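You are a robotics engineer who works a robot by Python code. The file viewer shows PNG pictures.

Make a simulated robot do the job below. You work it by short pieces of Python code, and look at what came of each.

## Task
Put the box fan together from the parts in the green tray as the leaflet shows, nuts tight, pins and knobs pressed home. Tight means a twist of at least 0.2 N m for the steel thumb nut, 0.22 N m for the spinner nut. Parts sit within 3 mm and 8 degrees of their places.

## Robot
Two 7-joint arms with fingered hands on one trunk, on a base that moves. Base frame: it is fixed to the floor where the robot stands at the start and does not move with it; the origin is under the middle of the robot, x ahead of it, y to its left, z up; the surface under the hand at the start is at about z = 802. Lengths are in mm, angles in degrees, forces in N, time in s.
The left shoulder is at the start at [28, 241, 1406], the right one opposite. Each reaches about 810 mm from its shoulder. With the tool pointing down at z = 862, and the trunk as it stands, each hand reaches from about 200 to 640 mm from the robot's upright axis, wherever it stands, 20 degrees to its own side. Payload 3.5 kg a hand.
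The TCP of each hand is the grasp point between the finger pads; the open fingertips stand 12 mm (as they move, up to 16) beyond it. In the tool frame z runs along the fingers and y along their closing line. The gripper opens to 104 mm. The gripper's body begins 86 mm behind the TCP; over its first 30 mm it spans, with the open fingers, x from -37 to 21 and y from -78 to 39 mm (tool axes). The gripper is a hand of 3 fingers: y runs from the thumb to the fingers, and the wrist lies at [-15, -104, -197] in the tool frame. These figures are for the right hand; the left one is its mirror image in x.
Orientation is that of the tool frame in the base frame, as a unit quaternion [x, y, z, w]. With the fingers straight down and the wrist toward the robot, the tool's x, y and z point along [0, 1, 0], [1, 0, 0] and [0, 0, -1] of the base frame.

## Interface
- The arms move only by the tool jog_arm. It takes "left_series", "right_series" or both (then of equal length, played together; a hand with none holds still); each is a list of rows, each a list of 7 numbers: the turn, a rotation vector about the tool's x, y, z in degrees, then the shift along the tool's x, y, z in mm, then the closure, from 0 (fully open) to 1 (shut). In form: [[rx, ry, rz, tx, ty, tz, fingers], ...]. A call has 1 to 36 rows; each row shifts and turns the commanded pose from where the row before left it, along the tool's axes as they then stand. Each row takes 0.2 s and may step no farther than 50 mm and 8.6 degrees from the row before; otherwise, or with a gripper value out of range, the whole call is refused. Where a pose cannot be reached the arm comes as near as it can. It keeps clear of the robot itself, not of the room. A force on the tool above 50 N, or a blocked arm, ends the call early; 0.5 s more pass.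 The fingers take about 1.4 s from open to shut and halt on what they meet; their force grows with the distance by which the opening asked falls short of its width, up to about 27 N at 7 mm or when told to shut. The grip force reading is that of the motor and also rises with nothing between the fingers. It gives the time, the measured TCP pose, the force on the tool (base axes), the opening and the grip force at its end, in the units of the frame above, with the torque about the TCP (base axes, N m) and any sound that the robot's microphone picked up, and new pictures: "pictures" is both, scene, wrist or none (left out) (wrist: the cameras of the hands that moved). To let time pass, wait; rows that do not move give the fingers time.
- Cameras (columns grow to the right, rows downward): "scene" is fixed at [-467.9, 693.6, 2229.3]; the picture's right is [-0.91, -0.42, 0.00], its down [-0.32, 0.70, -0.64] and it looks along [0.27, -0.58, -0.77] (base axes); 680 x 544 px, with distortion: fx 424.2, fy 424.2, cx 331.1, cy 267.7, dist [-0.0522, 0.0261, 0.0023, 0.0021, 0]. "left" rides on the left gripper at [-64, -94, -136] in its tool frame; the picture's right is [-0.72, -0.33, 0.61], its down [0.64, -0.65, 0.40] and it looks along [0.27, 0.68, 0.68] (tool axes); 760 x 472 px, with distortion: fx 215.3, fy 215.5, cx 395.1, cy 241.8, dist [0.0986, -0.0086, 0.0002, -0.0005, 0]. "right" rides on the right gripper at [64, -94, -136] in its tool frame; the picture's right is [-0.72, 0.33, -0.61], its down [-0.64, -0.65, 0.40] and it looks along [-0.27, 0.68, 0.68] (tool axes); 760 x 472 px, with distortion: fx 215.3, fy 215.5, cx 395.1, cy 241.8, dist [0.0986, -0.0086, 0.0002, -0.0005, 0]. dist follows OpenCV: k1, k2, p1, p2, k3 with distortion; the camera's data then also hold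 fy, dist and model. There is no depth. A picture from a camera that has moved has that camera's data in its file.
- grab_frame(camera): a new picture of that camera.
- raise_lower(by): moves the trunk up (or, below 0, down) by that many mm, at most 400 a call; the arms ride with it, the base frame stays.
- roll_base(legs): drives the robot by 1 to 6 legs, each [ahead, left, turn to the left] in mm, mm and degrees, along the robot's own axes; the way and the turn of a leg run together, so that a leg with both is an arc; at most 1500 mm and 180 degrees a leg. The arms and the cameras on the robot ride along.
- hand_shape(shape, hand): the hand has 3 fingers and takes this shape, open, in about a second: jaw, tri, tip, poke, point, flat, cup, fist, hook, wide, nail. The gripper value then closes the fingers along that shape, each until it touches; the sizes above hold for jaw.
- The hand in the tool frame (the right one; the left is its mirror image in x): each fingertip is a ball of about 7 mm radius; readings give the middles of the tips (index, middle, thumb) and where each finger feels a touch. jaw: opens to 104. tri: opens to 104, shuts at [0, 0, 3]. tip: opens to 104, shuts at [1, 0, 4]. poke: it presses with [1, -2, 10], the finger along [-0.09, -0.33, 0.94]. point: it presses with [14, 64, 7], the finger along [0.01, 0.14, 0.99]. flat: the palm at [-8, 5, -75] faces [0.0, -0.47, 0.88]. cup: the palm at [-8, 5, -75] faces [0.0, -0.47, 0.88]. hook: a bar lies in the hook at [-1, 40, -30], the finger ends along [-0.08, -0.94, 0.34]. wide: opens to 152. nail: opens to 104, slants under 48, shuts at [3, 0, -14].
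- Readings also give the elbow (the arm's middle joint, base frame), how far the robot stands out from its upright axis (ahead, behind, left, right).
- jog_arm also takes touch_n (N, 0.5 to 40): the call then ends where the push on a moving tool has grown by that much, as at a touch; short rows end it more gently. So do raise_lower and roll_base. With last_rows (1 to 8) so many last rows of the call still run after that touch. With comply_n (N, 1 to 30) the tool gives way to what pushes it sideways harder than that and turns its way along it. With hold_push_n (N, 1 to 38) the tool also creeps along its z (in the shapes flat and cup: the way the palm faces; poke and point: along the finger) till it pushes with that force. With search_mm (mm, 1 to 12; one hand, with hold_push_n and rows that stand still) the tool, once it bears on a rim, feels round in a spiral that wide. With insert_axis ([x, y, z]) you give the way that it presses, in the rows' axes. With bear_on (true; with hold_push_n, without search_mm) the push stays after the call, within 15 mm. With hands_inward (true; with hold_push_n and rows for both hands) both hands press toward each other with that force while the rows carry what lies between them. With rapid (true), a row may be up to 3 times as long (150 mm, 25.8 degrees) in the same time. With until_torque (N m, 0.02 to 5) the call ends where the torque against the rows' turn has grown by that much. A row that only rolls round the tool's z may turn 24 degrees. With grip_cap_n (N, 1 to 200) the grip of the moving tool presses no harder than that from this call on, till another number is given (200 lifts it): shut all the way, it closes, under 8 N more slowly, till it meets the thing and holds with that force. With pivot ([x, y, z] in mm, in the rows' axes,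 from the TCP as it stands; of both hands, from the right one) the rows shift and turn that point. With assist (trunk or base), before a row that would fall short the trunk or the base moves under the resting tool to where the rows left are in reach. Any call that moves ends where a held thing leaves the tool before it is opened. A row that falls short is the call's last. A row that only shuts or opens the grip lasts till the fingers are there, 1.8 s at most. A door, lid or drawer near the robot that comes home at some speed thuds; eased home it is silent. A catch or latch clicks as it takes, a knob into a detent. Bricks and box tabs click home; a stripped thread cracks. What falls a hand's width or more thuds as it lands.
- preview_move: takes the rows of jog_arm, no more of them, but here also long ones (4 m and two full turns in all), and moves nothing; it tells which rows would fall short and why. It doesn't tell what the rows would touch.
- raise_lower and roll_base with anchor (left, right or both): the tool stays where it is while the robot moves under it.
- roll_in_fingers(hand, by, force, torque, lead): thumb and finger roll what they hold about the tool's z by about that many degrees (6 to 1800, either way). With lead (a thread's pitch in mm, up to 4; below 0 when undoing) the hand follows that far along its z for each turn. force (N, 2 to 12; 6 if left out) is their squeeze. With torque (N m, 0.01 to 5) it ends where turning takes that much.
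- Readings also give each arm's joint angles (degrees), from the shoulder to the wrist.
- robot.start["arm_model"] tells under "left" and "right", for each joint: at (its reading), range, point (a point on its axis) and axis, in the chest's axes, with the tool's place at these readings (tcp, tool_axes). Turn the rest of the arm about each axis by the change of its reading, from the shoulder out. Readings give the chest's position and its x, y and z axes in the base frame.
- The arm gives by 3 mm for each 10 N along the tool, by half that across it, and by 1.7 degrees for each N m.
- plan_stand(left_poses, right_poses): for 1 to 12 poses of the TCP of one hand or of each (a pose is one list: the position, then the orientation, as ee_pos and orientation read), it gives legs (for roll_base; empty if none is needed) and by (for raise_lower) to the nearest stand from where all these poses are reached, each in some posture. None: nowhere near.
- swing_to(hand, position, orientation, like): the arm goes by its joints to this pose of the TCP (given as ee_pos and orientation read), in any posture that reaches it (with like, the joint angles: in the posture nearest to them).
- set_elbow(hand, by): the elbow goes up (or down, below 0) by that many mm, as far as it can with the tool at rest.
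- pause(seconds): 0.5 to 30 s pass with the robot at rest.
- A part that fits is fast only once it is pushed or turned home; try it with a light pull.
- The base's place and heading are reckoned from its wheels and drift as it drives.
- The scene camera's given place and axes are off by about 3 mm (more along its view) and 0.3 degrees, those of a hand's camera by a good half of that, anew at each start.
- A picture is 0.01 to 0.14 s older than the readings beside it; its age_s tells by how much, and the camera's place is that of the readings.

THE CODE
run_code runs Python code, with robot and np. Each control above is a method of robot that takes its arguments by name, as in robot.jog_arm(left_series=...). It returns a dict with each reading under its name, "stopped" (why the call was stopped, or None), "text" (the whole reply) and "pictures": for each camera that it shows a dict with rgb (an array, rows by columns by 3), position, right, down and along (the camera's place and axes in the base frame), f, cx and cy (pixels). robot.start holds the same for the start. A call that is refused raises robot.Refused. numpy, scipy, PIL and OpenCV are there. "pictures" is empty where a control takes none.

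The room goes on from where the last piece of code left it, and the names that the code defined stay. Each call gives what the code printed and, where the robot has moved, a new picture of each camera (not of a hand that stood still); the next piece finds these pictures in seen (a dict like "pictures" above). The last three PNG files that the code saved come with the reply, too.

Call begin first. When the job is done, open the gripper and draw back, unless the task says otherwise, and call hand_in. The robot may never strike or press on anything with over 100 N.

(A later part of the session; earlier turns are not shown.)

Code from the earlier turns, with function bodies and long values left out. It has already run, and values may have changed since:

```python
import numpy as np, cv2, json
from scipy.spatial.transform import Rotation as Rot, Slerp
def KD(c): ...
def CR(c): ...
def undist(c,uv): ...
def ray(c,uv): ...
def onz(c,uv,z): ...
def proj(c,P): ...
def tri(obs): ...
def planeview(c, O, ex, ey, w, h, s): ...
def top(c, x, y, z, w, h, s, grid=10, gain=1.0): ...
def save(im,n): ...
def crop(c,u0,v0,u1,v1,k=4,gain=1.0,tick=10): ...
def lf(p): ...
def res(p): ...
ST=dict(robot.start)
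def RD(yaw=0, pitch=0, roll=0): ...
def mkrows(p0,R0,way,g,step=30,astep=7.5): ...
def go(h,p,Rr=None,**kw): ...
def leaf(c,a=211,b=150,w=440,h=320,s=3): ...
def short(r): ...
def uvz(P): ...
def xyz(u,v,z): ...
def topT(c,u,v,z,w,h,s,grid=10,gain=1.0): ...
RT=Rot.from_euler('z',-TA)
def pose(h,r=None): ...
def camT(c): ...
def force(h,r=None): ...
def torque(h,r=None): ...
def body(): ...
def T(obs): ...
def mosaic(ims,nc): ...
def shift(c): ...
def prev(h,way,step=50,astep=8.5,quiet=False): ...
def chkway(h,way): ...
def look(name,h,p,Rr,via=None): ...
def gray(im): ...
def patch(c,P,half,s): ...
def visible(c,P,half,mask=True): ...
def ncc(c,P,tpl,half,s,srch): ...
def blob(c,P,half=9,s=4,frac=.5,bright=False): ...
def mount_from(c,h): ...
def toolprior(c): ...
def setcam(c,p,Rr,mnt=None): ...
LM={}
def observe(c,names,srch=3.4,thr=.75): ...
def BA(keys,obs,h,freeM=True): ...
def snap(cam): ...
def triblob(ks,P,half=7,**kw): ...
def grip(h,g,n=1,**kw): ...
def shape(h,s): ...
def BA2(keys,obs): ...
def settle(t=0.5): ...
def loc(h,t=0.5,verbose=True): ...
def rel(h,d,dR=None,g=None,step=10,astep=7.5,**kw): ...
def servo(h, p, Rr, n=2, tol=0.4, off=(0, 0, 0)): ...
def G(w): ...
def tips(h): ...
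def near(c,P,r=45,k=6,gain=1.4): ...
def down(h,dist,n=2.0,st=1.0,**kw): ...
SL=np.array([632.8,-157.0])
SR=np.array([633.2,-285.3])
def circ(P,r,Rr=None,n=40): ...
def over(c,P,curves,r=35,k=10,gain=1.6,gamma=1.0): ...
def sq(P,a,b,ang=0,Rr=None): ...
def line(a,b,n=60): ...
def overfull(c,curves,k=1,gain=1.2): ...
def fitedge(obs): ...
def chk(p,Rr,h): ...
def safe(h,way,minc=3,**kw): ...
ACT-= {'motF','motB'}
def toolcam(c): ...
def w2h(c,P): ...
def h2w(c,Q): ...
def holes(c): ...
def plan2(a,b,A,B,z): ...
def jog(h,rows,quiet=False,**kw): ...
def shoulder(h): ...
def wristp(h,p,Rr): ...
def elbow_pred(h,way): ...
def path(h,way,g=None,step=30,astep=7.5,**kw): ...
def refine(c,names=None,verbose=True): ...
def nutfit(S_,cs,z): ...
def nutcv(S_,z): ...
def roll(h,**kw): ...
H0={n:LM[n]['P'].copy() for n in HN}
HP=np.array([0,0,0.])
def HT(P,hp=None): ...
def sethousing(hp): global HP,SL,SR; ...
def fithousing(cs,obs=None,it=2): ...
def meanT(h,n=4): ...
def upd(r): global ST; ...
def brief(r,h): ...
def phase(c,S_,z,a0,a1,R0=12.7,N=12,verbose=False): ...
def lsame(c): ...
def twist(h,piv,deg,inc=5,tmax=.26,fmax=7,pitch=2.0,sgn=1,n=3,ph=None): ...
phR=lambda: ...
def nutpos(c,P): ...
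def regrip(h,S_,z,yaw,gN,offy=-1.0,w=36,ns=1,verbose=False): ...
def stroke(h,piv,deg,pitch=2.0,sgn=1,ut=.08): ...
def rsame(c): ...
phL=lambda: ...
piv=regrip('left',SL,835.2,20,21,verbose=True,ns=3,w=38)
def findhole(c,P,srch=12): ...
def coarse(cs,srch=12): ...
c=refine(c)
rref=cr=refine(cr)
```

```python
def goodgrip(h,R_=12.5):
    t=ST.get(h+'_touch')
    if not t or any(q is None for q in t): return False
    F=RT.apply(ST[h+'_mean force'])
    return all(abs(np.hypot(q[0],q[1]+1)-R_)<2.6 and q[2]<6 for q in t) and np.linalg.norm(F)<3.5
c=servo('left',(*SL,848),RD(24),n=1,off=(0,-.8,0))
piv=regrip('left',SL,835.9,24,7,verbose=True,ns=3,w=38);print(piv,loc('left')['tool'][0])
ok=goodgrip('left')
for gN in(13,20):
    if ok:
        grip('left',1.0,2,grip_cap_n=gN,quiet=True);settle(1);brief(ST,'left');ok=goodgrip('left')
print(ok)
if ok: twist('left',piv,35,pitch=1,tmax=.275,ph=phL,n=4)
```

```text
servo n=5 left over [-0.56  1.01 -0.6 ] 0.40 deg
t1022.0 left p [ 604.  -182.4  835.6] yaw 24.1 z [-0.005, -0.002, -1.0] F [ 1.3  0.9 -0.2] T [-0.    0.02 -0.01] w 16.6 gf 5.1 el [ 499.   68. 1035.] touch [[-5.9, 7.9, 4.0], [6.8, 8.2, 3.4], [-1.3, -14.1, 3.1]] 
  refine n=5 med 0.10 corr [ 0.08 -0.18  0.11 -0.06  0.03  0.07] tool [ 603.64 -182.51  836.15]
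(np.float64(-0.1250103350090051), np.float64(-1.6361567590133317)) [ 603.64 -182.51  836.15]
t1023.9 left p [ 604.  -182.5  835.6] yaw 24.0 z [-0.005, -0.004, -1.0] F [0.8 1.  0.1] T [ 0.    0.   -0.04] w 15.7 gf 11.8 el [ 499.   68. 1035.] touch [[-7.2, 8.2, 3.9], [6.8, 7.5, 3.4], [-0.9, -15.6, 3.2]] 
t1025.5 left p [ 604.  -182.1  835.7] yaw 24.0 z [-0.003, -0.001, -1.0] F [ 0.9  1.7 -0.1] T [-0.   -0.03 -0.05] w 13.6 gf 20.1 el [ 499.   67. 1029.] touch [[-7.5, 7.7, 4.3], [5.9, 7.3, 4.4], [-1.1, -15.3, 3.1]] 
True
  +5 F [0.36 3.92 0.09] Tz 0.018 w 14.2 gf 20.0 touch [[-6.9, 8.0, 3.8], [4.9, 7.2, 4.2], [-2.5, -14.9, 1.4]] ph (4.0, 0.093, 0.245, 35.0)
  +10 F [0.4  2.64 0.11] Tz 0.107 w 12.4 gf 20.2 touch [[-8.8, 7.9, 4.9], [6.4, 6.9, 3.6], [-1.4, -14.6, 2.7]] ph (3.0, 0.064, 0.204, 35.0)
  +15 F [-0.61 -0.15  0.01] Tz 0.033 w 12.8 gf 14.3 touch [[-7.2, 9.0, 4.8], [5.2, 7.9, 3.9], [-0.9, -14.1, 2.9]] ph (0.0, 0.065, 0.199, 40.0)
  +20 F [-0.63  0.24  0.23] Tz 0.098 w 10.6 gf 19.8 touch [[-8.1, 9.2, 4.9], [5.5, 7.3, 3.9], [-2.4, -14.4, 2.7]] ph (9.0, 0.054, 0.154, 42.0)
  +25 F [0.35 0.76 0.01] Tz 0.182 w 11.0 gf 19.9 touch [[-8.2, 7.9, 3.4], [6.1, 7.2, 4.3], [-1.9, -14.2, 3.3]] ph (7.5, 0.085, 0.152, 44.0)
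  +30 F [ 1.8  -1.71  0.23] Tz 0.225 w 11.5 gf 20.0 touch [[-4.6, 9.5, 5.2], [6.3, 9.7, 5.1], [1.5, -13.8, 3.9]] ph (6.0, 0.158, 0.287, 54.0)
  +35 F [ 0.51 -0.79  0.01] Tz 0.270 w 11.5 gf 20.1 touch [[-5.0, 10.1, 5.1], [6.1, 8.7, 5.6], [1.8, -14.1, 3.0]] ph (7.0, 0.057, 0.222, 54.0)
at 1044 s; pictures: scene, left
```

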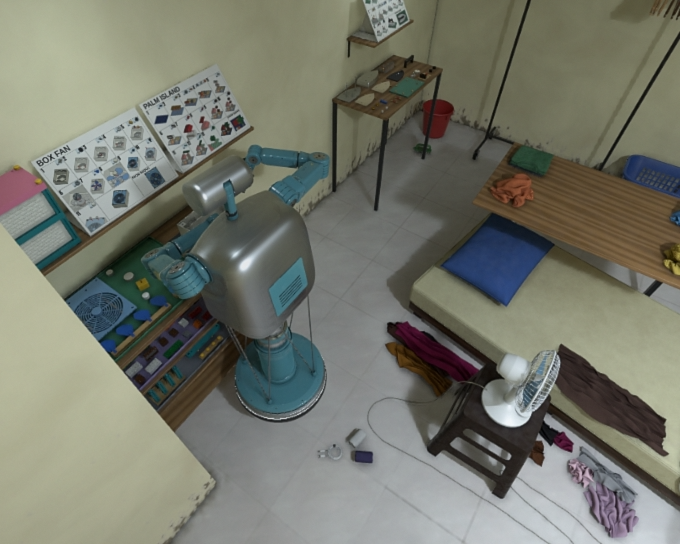

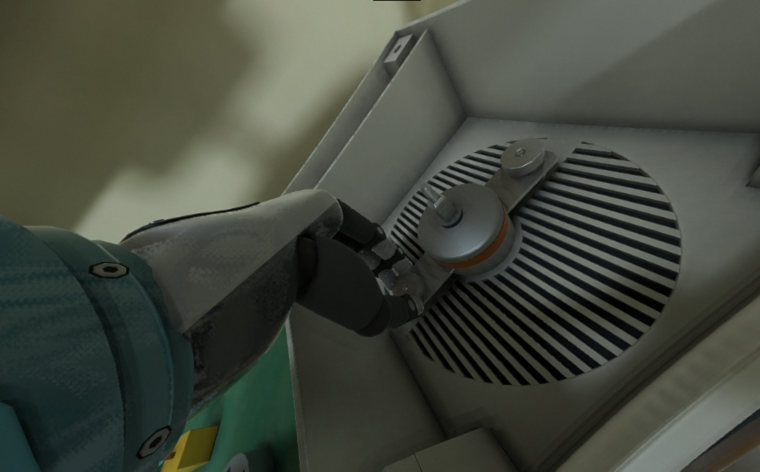

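```python
grip('left',G(36),grip_cap_n=7);rel('left',(0,0,25),step=5)
safe('left',[((*SL,915),RD(-15))])
c=loc('left');cr=snap('right');coarse([c,cr])
Cm=(SL+SR)/2;print(Cm)
safe('left',[((*Cm,915),RD(-20))],g=G(86))
safe('left',[((*Cm,865),None)],step=12)
c=servo('left',(*Cm,858),RD(-20),n=1);p,_=c['tool']
rel('left',np.array([*Cm,838.5])-p,step=6)
grip('left',G(70),grip_cap_n=7,quiet=True);grip('left',1.0,quiet=True);settle(.6);grip('left',1.0,2,grip_cap_n=18,quiet=True);settle(.8);brief(ST,'left')
tgt=np.array([-20,0,0.]);d=tgt-HP;print(d)
for i in range(4):
    r=rel('left',(d[0]/4,d[1]/4,0),Rot.from_euler('z',d[2]/4,degrees=True),step=2)
```

```text
t1045.5 left p [ 603.4 -183.9  835.5] yaw -10.9 z [0.007, -0.004, -1.0] F [0.1 0.  0. ] T [ 0.01 -0.03  0.  ] w 36.3 gf 0.1 el [ 522.  130. 1044.]  
t1046.8 left p [ 603.3 -183.5  861.2] yaw -11.0 z [0.007, -0.004, -1.0] F [ 0.7 -1.   0. ] T [-0.02  0.01 -0.03] w 36.4 gf 0.1 el [ 529.  131. 1052.]  
t1047.7 left p [ 603.  -183.4  914.5] yaw -15.1 z [-0.003, 0.0, -1.0] F [ 0.7 -0.3  0.1] T [-0.01 -0.01 -0.02] w 36.4 gf 0.2 el [ 543.  132. 1085.]  
  refine n=11 med 0.17 corr [ 0.38  0.32  0.13 -0.    0.05  0.01] tool [ 603.1  -182.85  915.03]
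[['BR'], ['BL', 'BR']]
housing [-28.61 -26.3    2.18] n [11, 10] cost 12.1
[ 604.39 -247.45]
t1049.2 left p [ 604.3 -247.   914.8] yaw -19.9 z [-0.003, 0.0, -1.0] F [-0.6  0.2  0.2] T [ 0.02 -0.04 -0.03] w 86.7 gf 0.1 el [ 535.   78. 1093.]  
t1050.6 left p [ 605.  -248.8  864.9] yaw -19.9 z [-0.003, -0.003, -1.0] F [-0.1 -0.5  0.4] T [0.01 0.02 0.02] w 86.7 gf 0.0 el [ 522.   82. 1064.]  
  servo n=7 left over [-0.16  0.33  0.6 ] 0.32 deg
t1053.2 left p [ 604.6 -248.2  839.2] yaw -19.8 z [0.002, 0.004, -1.0] F [-0.5 -0.2  0.2] T [0.01 0.01 0.02] w 86.7 gf 0.1 el [ 515.   80. 1050.]  
t1058.0 left p [ 605.7 -249.1  846.1] yaw -20.1 z [0.01, -0.005, -1.0] F [ 2.6 -1.  11. ] T [-0.08 -0.13 -0.03] w 49.0 gf 17.8 el [ 515.   82. 1053.]  
[ 8.61 26.3  -2.18]
t1059.3 left p [ 610.1 -237.8  844.9] yaw -20.2 z [0.012, 0.002, -1.0] F [ 4.3  8.8 12.9] T [-0.04 -0.11  0.09] w 45.4 gf 17.7 el [ 518.   91. 1054.] touch [[-10.0, 30.2, 4.1], [6.4, 24.0, 9.2], [4.0, -30.3, 1.9]] 
t1060.9 left p [ 611.1 -230.4  841.2] yaw -20.8 z [0.002, 0.004, -1.0] F [ 0.5  0.6 -0.3] T [-0.02 -0.    0.01] w 0.0 gf 4.9 el [ 521.  101. 1048.]  STOP:stopped in row 4 (left hand): the held thing left the tool; the commanded pose is now the measured one
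Traceback (most recent call last):
  File "code98", line 13, in <module>
    r=rel('left',(d[0]/4,d[1]/4,0),Rot.from_euler('z',d[2]/4,degrees=True),step=2)
  File "code29", line 25, in rel
    return jog(h,mkrows(p0,R0,[(p0+np.array(d,float),(dR*R0) if dR is not None else None)],GR[h] if g is None else g,step,astep),**kw)
  File "code57", line 12, in jog
    if bad: raise Exception('unexpected stop')
            ^^^^^^^^^^^^^^^^^^^^^^^^^^^^^^^^^^
Exception: unexpected stop
at 1061 s; pictures: scene, left
```

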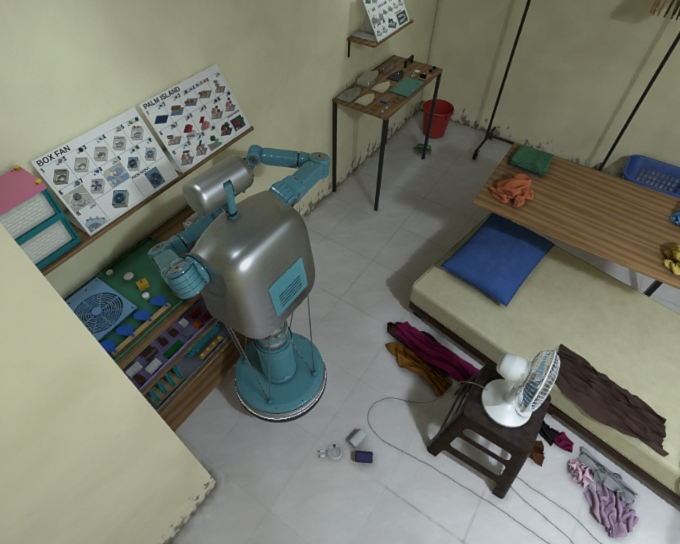

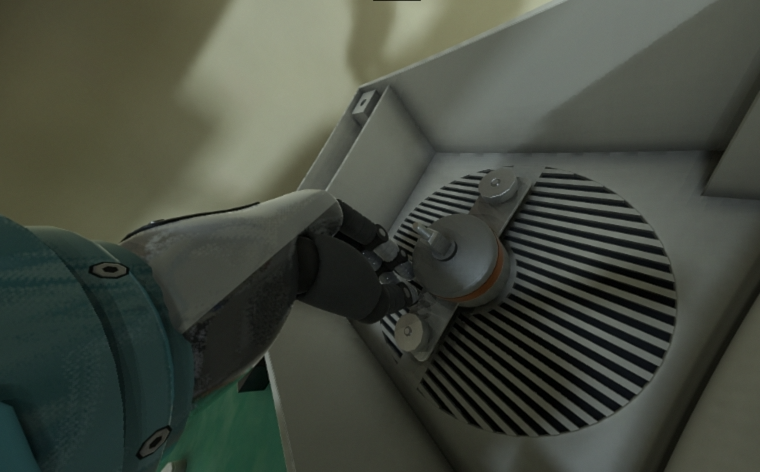

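```python
rel('left',(-3,8,0),step=4,g=G(10),grip_cap_n=7);rel('left',(0,0,100),step=15);settle()
c=snap('left');cr=snap('right')
save(np.vstack([overfull(cc,[line(LM[a]['P'],LM[b]['P']) for a,b in(('FL','FR'),('FR','BR'),('BR','BL'),('BL','FL'))]+[circ((*SL,834),12.5),circ((*SR,834),12.5)],1.5) for cc in(c,cr)]),'a.png')
```

```text
t1062.0 left p [ 608.2 -225.2  841.2] yaw -20.8 z [0.003, 0.003, -1.0] F [ 1.7 -3.1 -0.3] T [ 0.03 -0.02  0.  ] w 9.3 gf 0.0 el [ 520.  106. 1046.] touch [None, None, [3.8, -14.1, 6.1]] 
t1063.9 left p [ 606.9 -224.   941. ] yaw -20.9 z [0.002, 0.004, -1.0] F [-0.  -0.3  0.7] T [0.01 0.02 0.01] w 9.4 gf 0.0 el [ 545.  103. 1113.]
at 1064 s; pictures: scene, left, a.png
```

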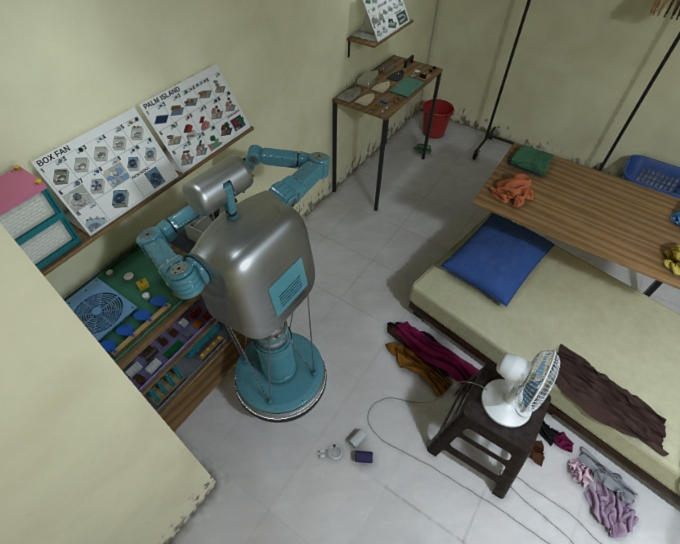

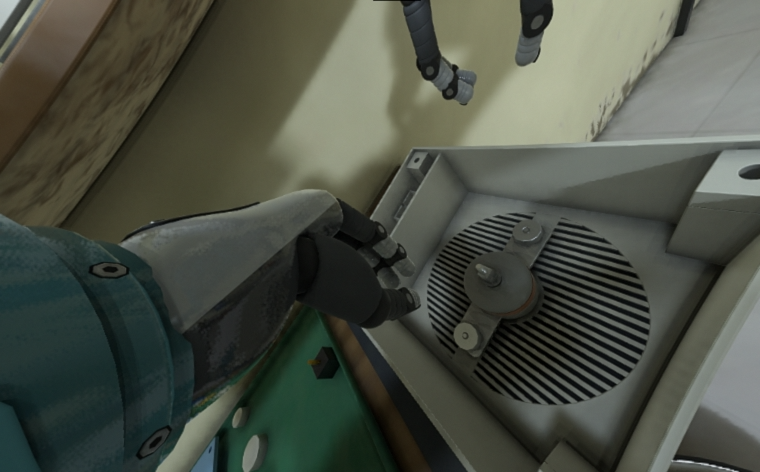

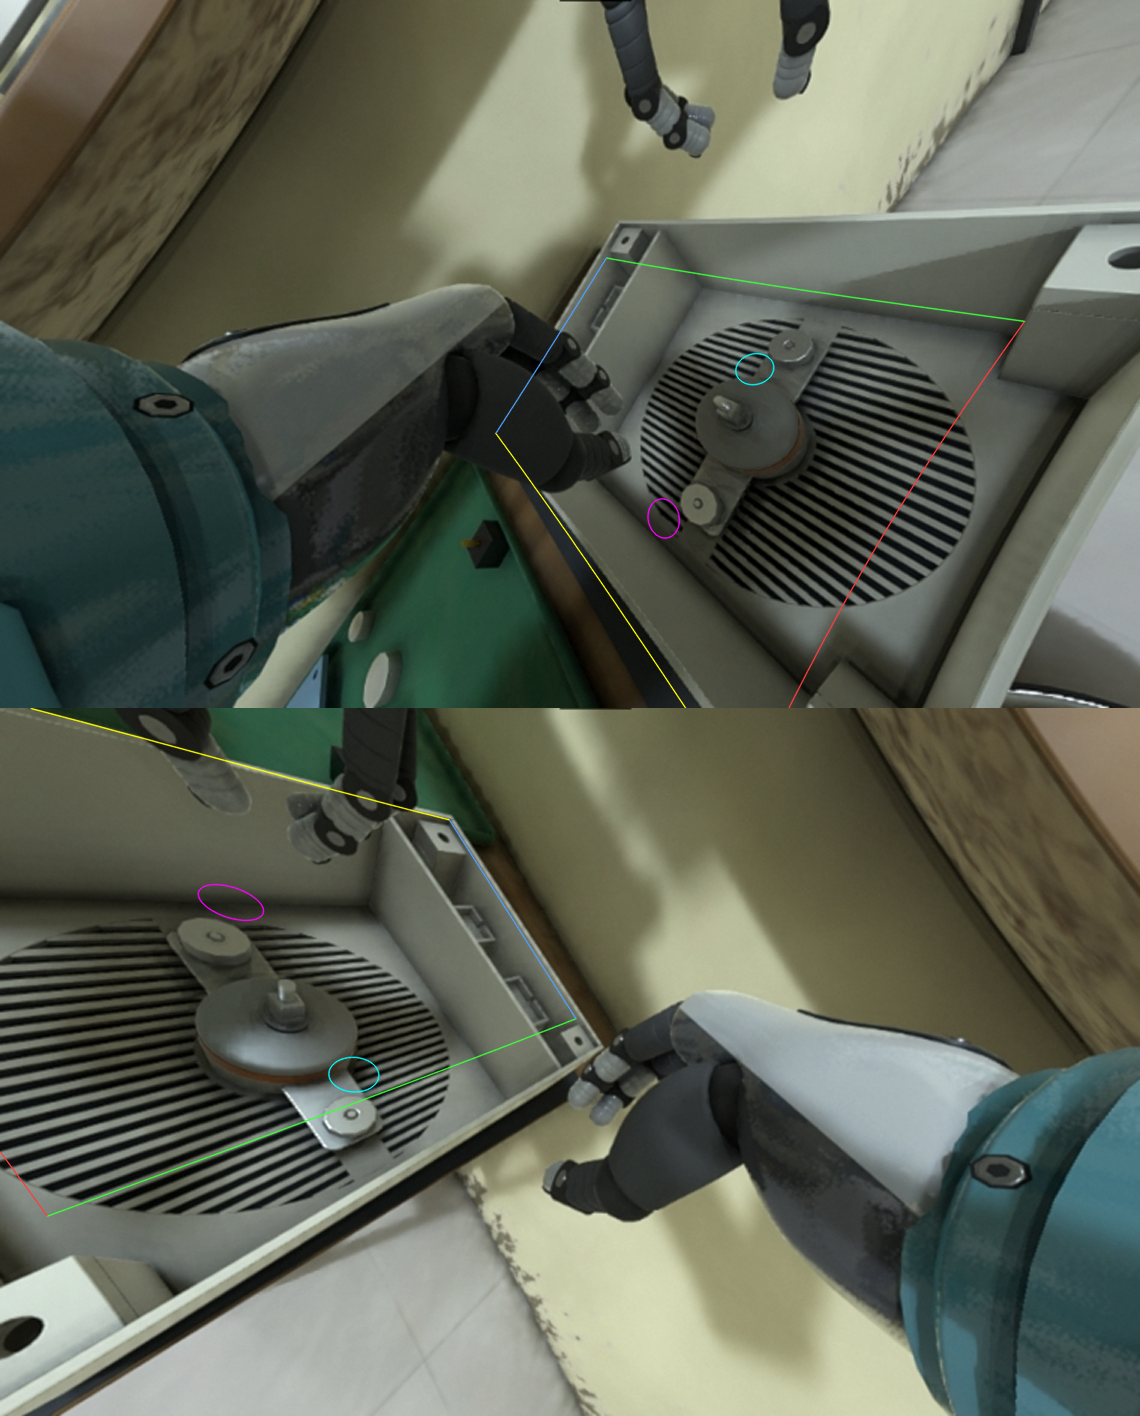

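```python
import inspect
res=fithousing([c,cr],[{'BR':np.array([417.,160])},{'BL':np.array([295.5,86]),'BR':np.array([385.5,222]),'FR':np.array([14.,417])}],it=3)
print(res, HP)
```

```text
housing [-42.48 -51.18   3.67] n [10, 9] cost 17.0
None [-42.48 -51.18   3.67]
at 1064 s; pictures: none, as the robot has not moved
```

```python
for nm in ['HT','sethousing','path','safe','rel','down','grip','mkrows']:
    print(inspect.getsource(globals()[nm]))
def hcurves():
    cv=[]
    P=np.array([[517,-107,903],[797,-107,903],[797,-335,903],[517,-335,903],[517,-107,903.]])
    Q=np.concatenate([np.linspace(P[i],P[i+1],30) for i in range(4)])
    cv.append(np.array([HT(q) for q in Q]))
    for n in ['FL','FR','BL','BR']: cv.append(circ(HT(H0[n]),4))
    return cv
sc=snap('scene')
save(overfull(c,hcurves(),2),'a');save(overfull(cr,hcurves(),2),'b');save(overfull(sc,hcurves(),2),'c')
```

```text
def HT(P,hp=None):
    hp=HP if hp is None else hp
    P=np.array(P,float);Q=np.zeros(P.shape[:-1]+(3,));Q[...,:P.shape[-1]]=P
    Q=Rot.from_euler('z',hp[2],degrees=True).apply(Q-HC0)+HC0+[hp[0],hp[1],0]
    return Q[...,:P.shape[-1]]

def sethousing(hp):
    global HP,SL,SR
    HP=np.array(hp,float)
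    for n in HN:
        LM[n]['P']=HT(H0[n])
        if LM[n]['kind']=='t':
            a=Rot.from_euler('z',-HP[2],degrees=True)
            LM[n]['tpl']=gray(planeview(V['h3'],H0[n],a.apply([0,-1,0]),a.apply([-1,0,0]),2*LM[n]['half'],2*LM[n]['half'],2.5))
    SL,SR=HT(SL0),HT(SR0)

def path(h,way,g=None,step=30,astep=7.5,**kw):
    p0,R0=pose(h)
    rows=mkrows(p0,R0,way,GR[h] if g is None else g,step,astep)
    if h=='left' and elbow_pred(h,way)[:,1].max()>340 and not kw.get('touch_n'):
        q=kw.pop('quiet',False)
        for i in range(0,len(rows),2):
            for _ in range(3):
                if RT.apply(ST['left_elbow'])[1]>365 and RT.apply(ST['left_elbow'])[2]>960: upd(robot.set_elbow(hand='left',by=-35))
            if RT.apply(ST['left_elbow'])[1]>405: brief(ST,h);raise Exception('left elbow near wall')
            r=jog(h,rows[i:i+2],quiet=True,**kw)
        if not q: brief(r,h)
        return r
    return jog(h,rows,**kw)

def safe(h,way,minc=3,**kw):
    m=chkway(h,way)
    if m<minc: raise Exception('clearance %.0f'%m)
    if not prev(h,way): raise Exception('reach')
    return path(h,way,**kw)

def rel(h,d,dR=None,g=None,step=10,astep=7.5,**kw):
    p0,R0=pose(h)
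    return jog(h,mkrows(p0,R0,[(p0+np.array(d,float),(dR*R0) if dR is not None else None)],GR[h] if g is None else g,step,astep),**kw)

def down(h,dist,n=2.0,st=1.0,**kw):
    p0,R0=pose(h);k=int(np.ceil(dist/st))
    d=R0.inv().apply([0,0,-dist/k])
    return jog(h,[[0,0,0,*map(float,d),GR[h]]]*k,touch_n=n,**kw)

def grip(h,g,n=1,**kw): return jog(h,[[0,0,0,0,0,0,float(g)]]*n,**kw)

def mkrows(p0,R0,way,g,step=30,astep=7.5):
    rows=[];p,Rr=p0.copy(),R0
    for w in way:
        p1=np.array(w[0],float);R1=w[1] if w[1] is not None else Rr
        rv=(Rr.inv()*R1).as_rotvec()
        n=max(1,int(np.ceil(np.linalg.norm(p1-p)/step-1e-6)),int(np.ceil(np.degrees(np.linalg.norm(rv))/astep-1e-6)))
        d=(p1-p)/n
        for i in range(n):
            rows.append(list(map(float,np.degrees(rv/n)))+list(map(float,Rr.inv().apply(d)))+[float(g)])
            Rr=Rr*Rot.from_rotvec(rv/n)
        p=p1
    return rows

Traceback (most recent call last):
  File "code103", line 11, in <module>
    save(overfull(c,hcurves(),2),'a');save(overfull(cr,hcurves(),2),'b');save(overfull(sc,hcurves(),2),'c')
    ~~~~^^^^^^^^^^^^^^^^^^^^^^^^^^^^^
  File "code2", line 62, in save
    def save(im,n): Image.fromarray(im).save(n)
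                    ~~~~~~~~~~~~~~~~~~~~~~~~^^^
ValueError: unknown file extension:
at 1064 s; pictures: none, as the robot has not moved
```

```python
save(overfull(c,hcurves(),2),'a.png');save(overfull(cr,hcurves(),2),'b.png');save(overfull(sc,hcurves(),2),'c.png')
```

```text
at 1064 s; pictures: a.png, b.png, c.png
```

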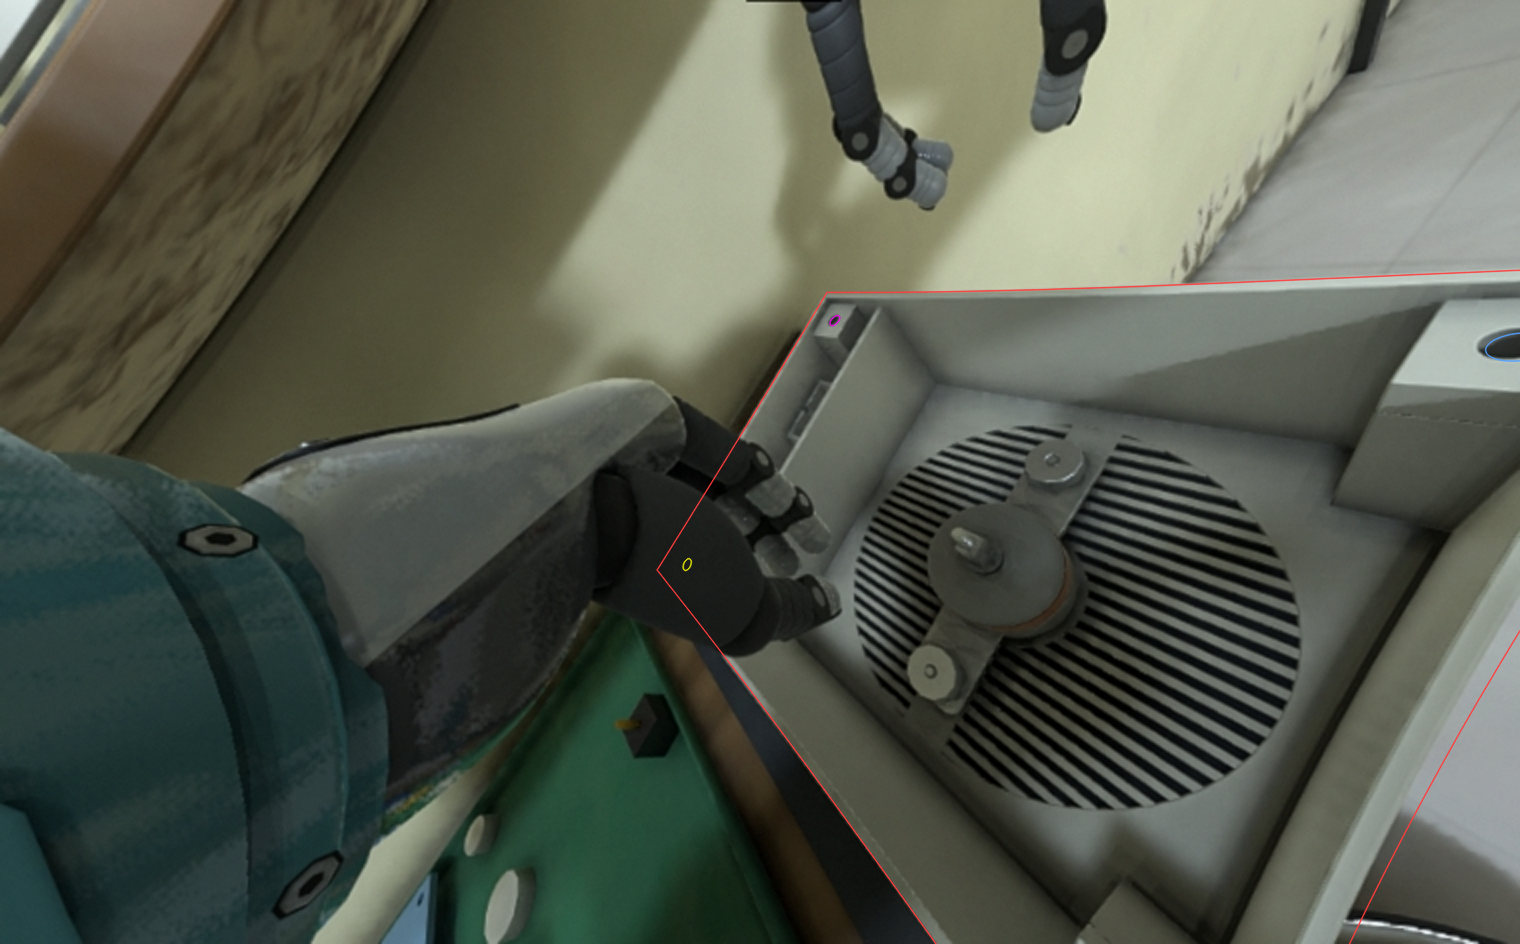

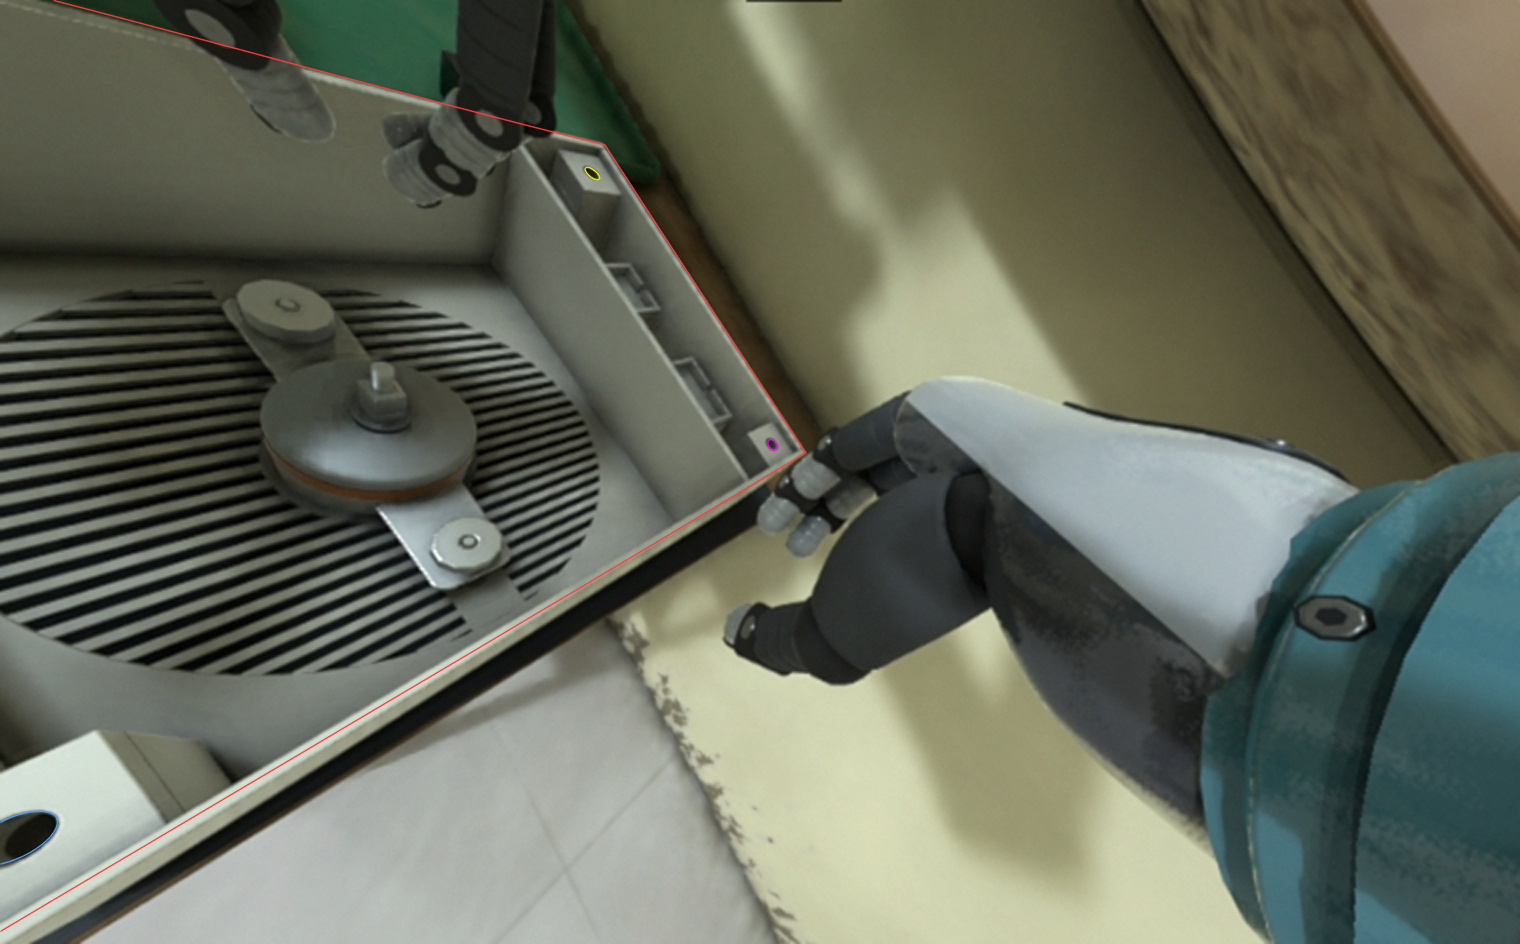

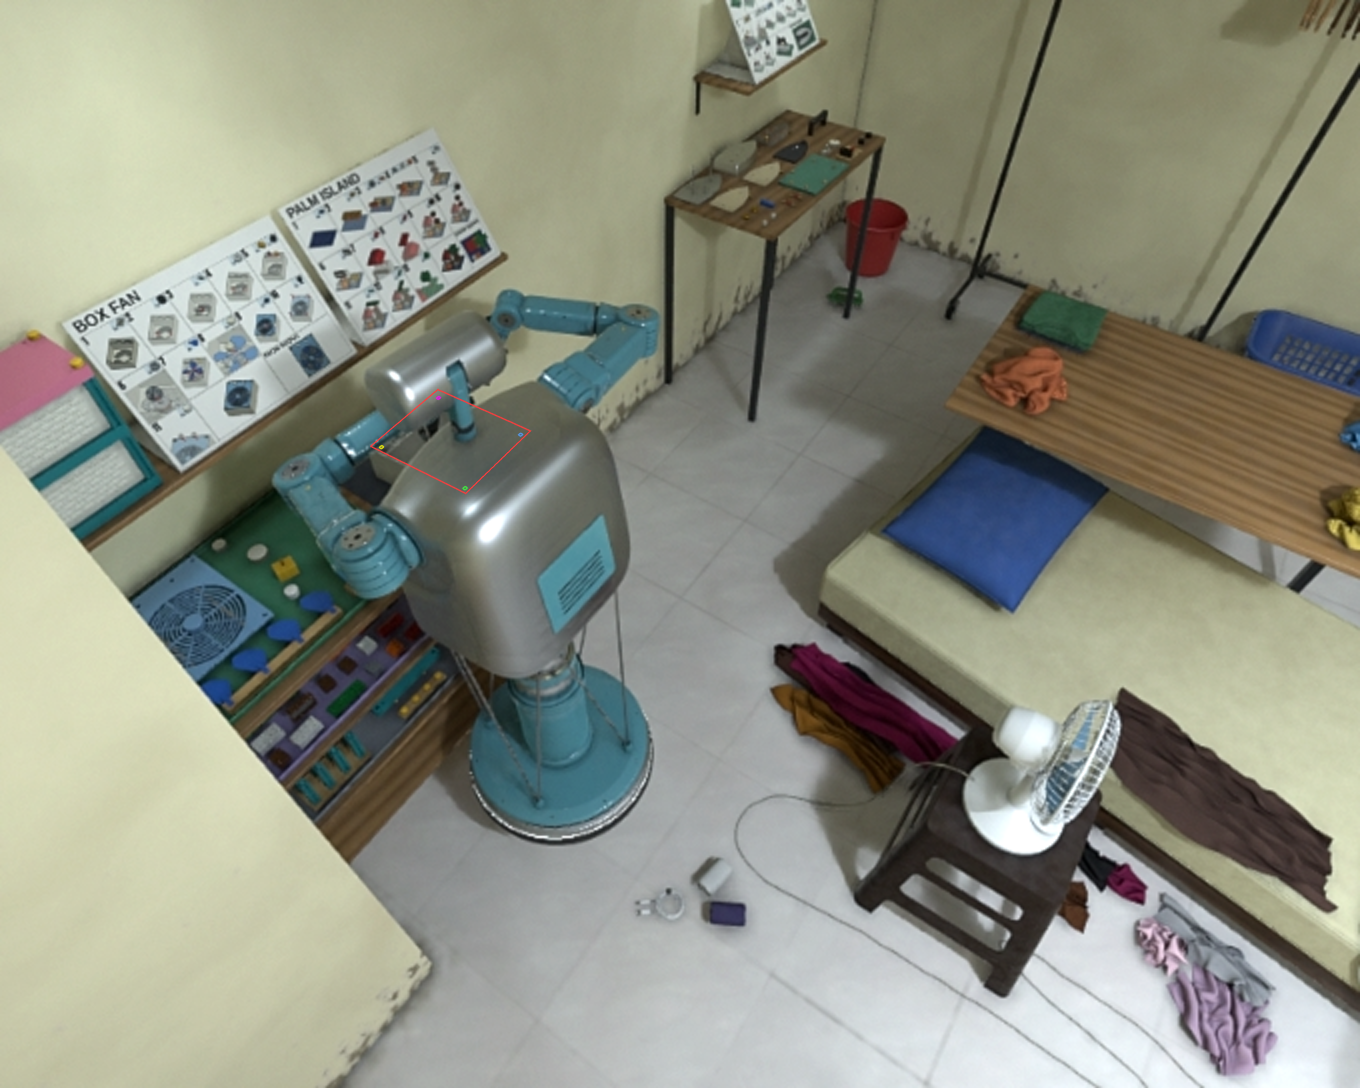

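```python
h='left'
Rr=RD(-15)
safe(h,[((588,-200,935),Rr)])
down(h,57,3,5)
r=rel(h,[0,30,0],step=3,touch_n=2.5)
tips(h)
```

```text
t1065.3 left p [ 588.  -199.2  933.9] yaw -14.9 z [0.001, -0.004, -1.0] F [0.3 1.  0.3] T [-0.03 -0.03  0.  ] w 9.4 gf 0.1 el [ 544.  115. 1100.]  
t1068.0 left p [ 588.5 -200.1  877.8] yaw -14.9 z [0.001, -0.001, -1.0] F [-0.2 -0.   0.8] T [0.04 0.01 0.01] w 9.4 gf 0.1 el [ 536.  116. 1076.]  
t1070.5 left p [ 588.9 -176.5  877.7] yaw -14.8 z [0.001, 0.001, -1.0] F [ 0.2 -0.7 -0.6] T [ 0.03 -0.01  0.02] w 10.1 gf 0.1 el [ 540.  139. 1074.] touch [None, None, [8.0, -27.1, -24.5]] STOP:stopped in row 10 (left hand): the force on the tool changed by as much as was asked; the commanded pose now l
  tips [[-8.8, 11.9, 4.2], [8.5, 11.3, 4.0], [-0.2, -13.1, 2.5]]
at 1071 s; pictures: scene, left
```

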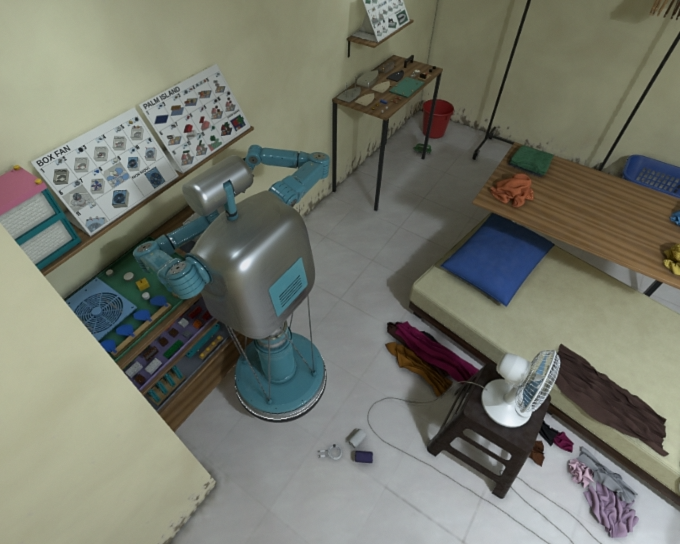

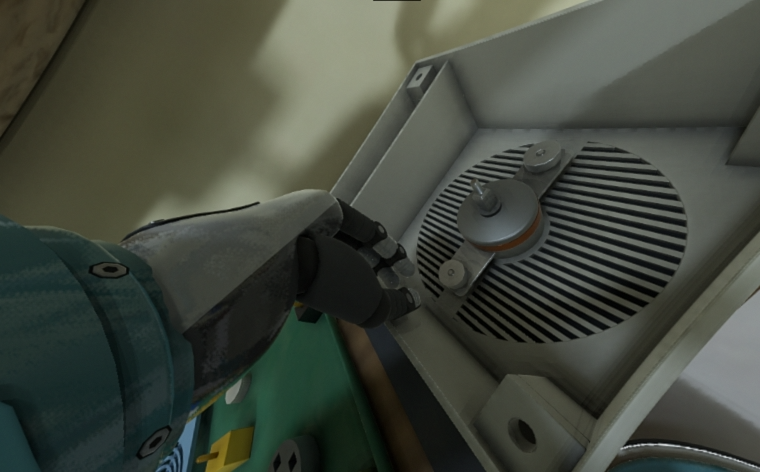

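```python
rel(h,[0,-3,0],quiet=True);rel(h,[14,0,0],quiet=True)
r=rel(h,[4,28,0],step=3,touch_n=18)
settle(.5)
c=snap('left');cr=snap('right')
HPold=HP.copy()
sethousing(HP+[3,22,-1.5])
save(overfull(c,hcurves(),2),'a.png');save(overfull(cr,hcurves(),2),'b.png')
```

```text
t1074.2 left p [ 605.  -153.9  879. ] yaw -14.9 z [0.003, -0.0, -1.0] F [-0.4 -6.8 -0.4] T [ 0.1  -0.    0.16] w 9.7 gf 0.0 el [ 542.  165. 1072.] touch [None, None, [7.7, -26.2, -21.8]]
at 1075 s; pictures: scene, left, a.png, b.png
```

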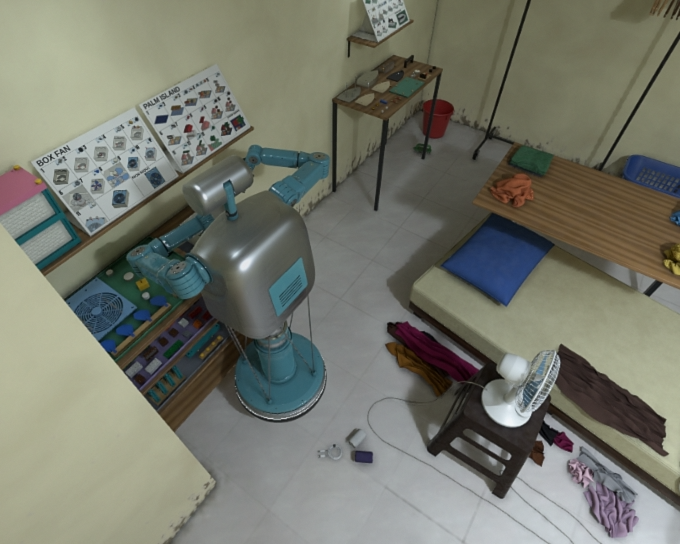

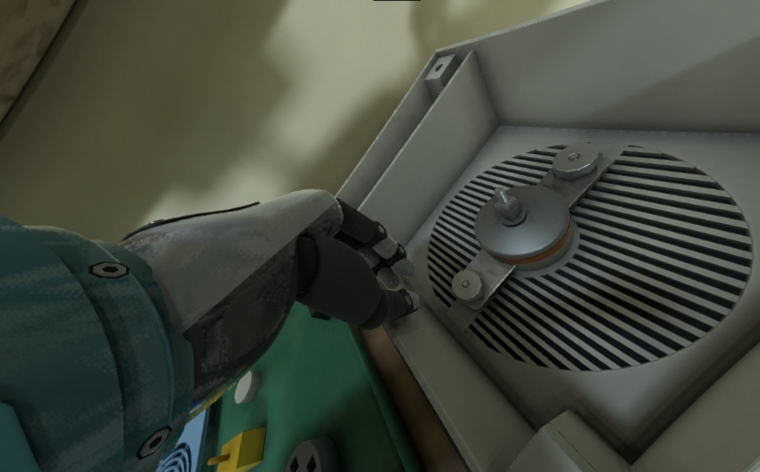

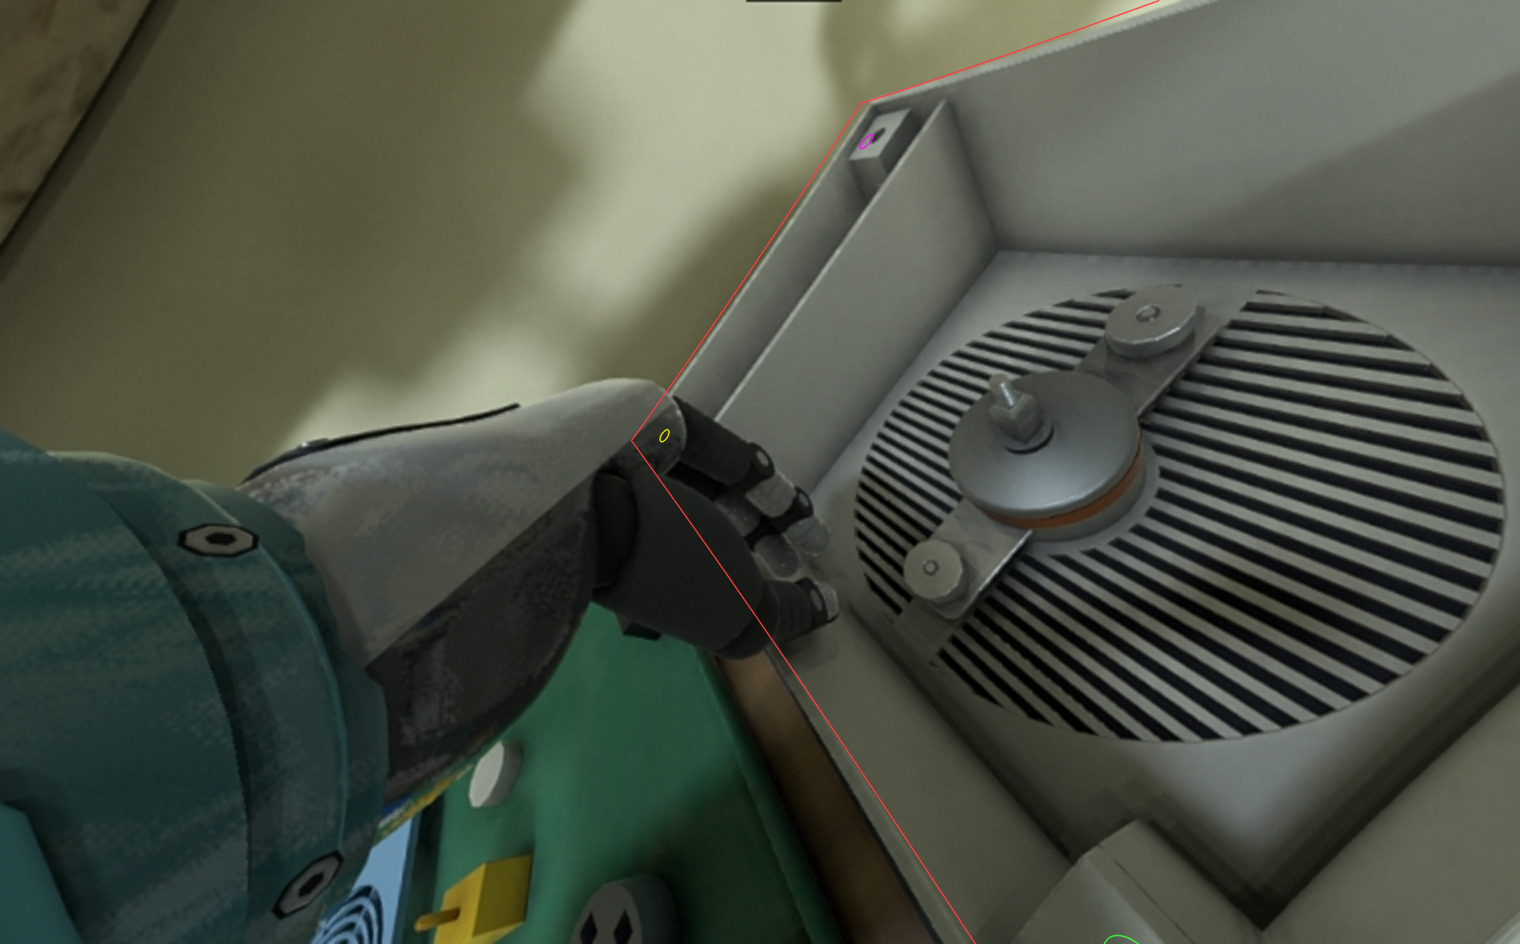

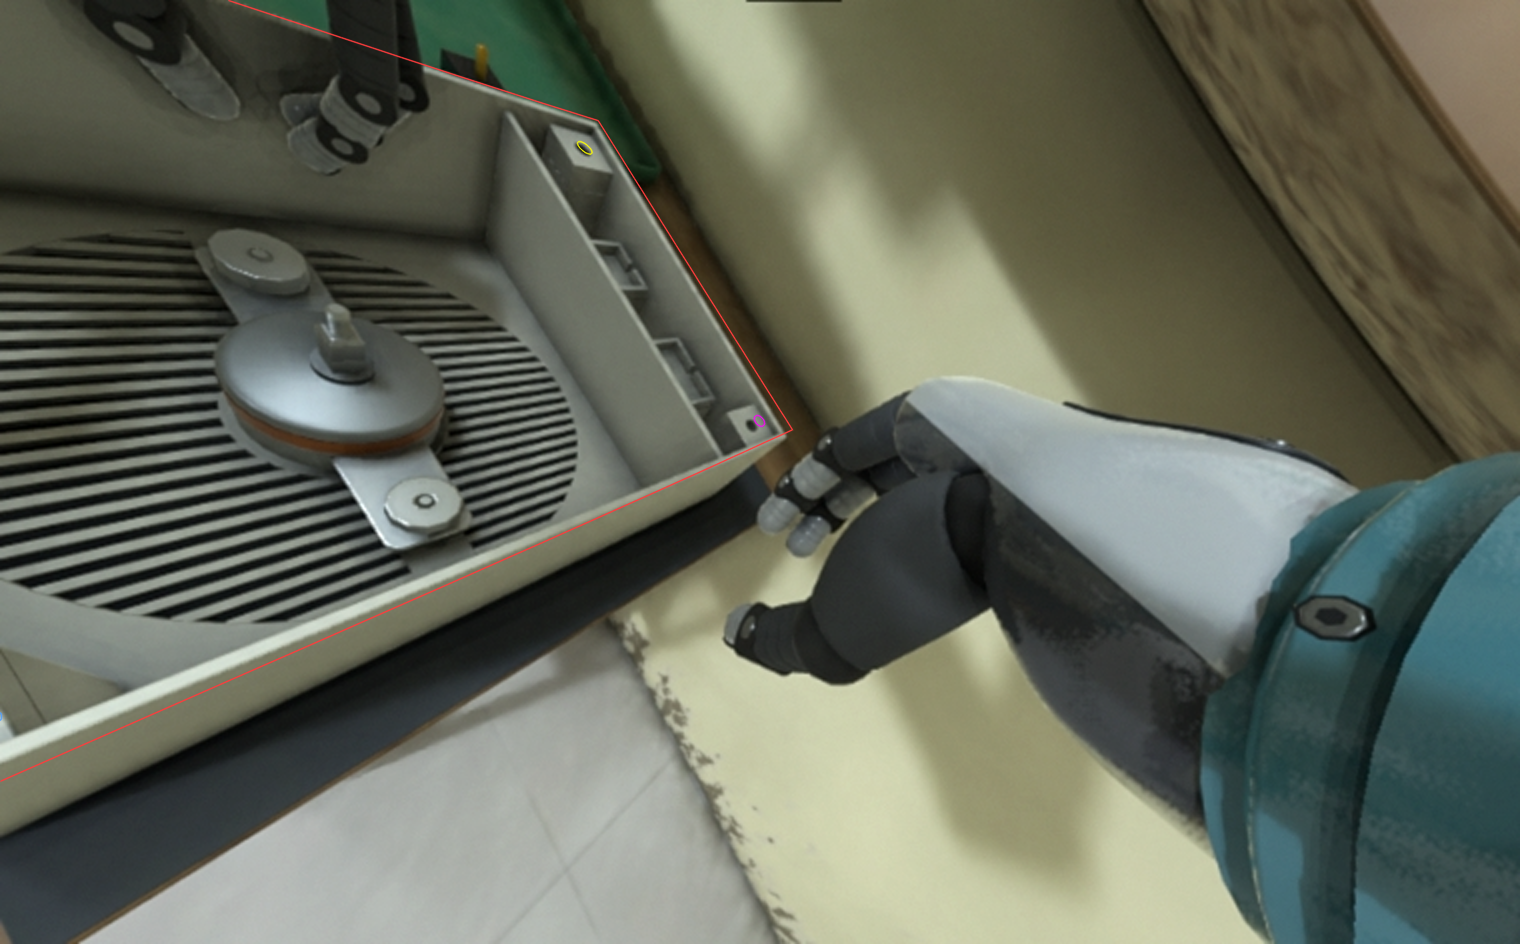

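```python
fithousing([c,cr],[{'BR':np.array([438.5,68])},{'BL':np.array([291.5,73.5]),'BR':np.array([375.5,212.3])}],it=3)
```

```text
housing [-45.01 -26.26   0.22] n [9, 8] cost 23.1
at 1075 s; pictures: none, as the robot has not moved
```

```python
rel(h,[0,-5,0],quiet=True);rel(h,[23,0,0],quiet=True)
r=rel(h,[0,31,0],step=3,touch_n=18)
rel(h,[0,-10,0],quiet=True)
sethousing(HP+[0,26,0])
settle(.5);c=snap('left');cr=snap('right')
save(overfull(c,hcurves(),2),'a.png');save(overfull(cr,hcurves(),2),'b.png')
```

```text
t1079.0 left p [ 629.9 -129.   877.7] yaw -14.8 z [0.004, -0.002, -1.0] F [ 0.  -7.7 -1.6] T [ 0.14 -0.01  0.17] w 10.0 gf 0.2 el [ 546.  193. 1083.] touch [None, None, [8.1, -27.0, -22.9]]
at 1080 s; pictures: scene, left, a.png, b.png
```

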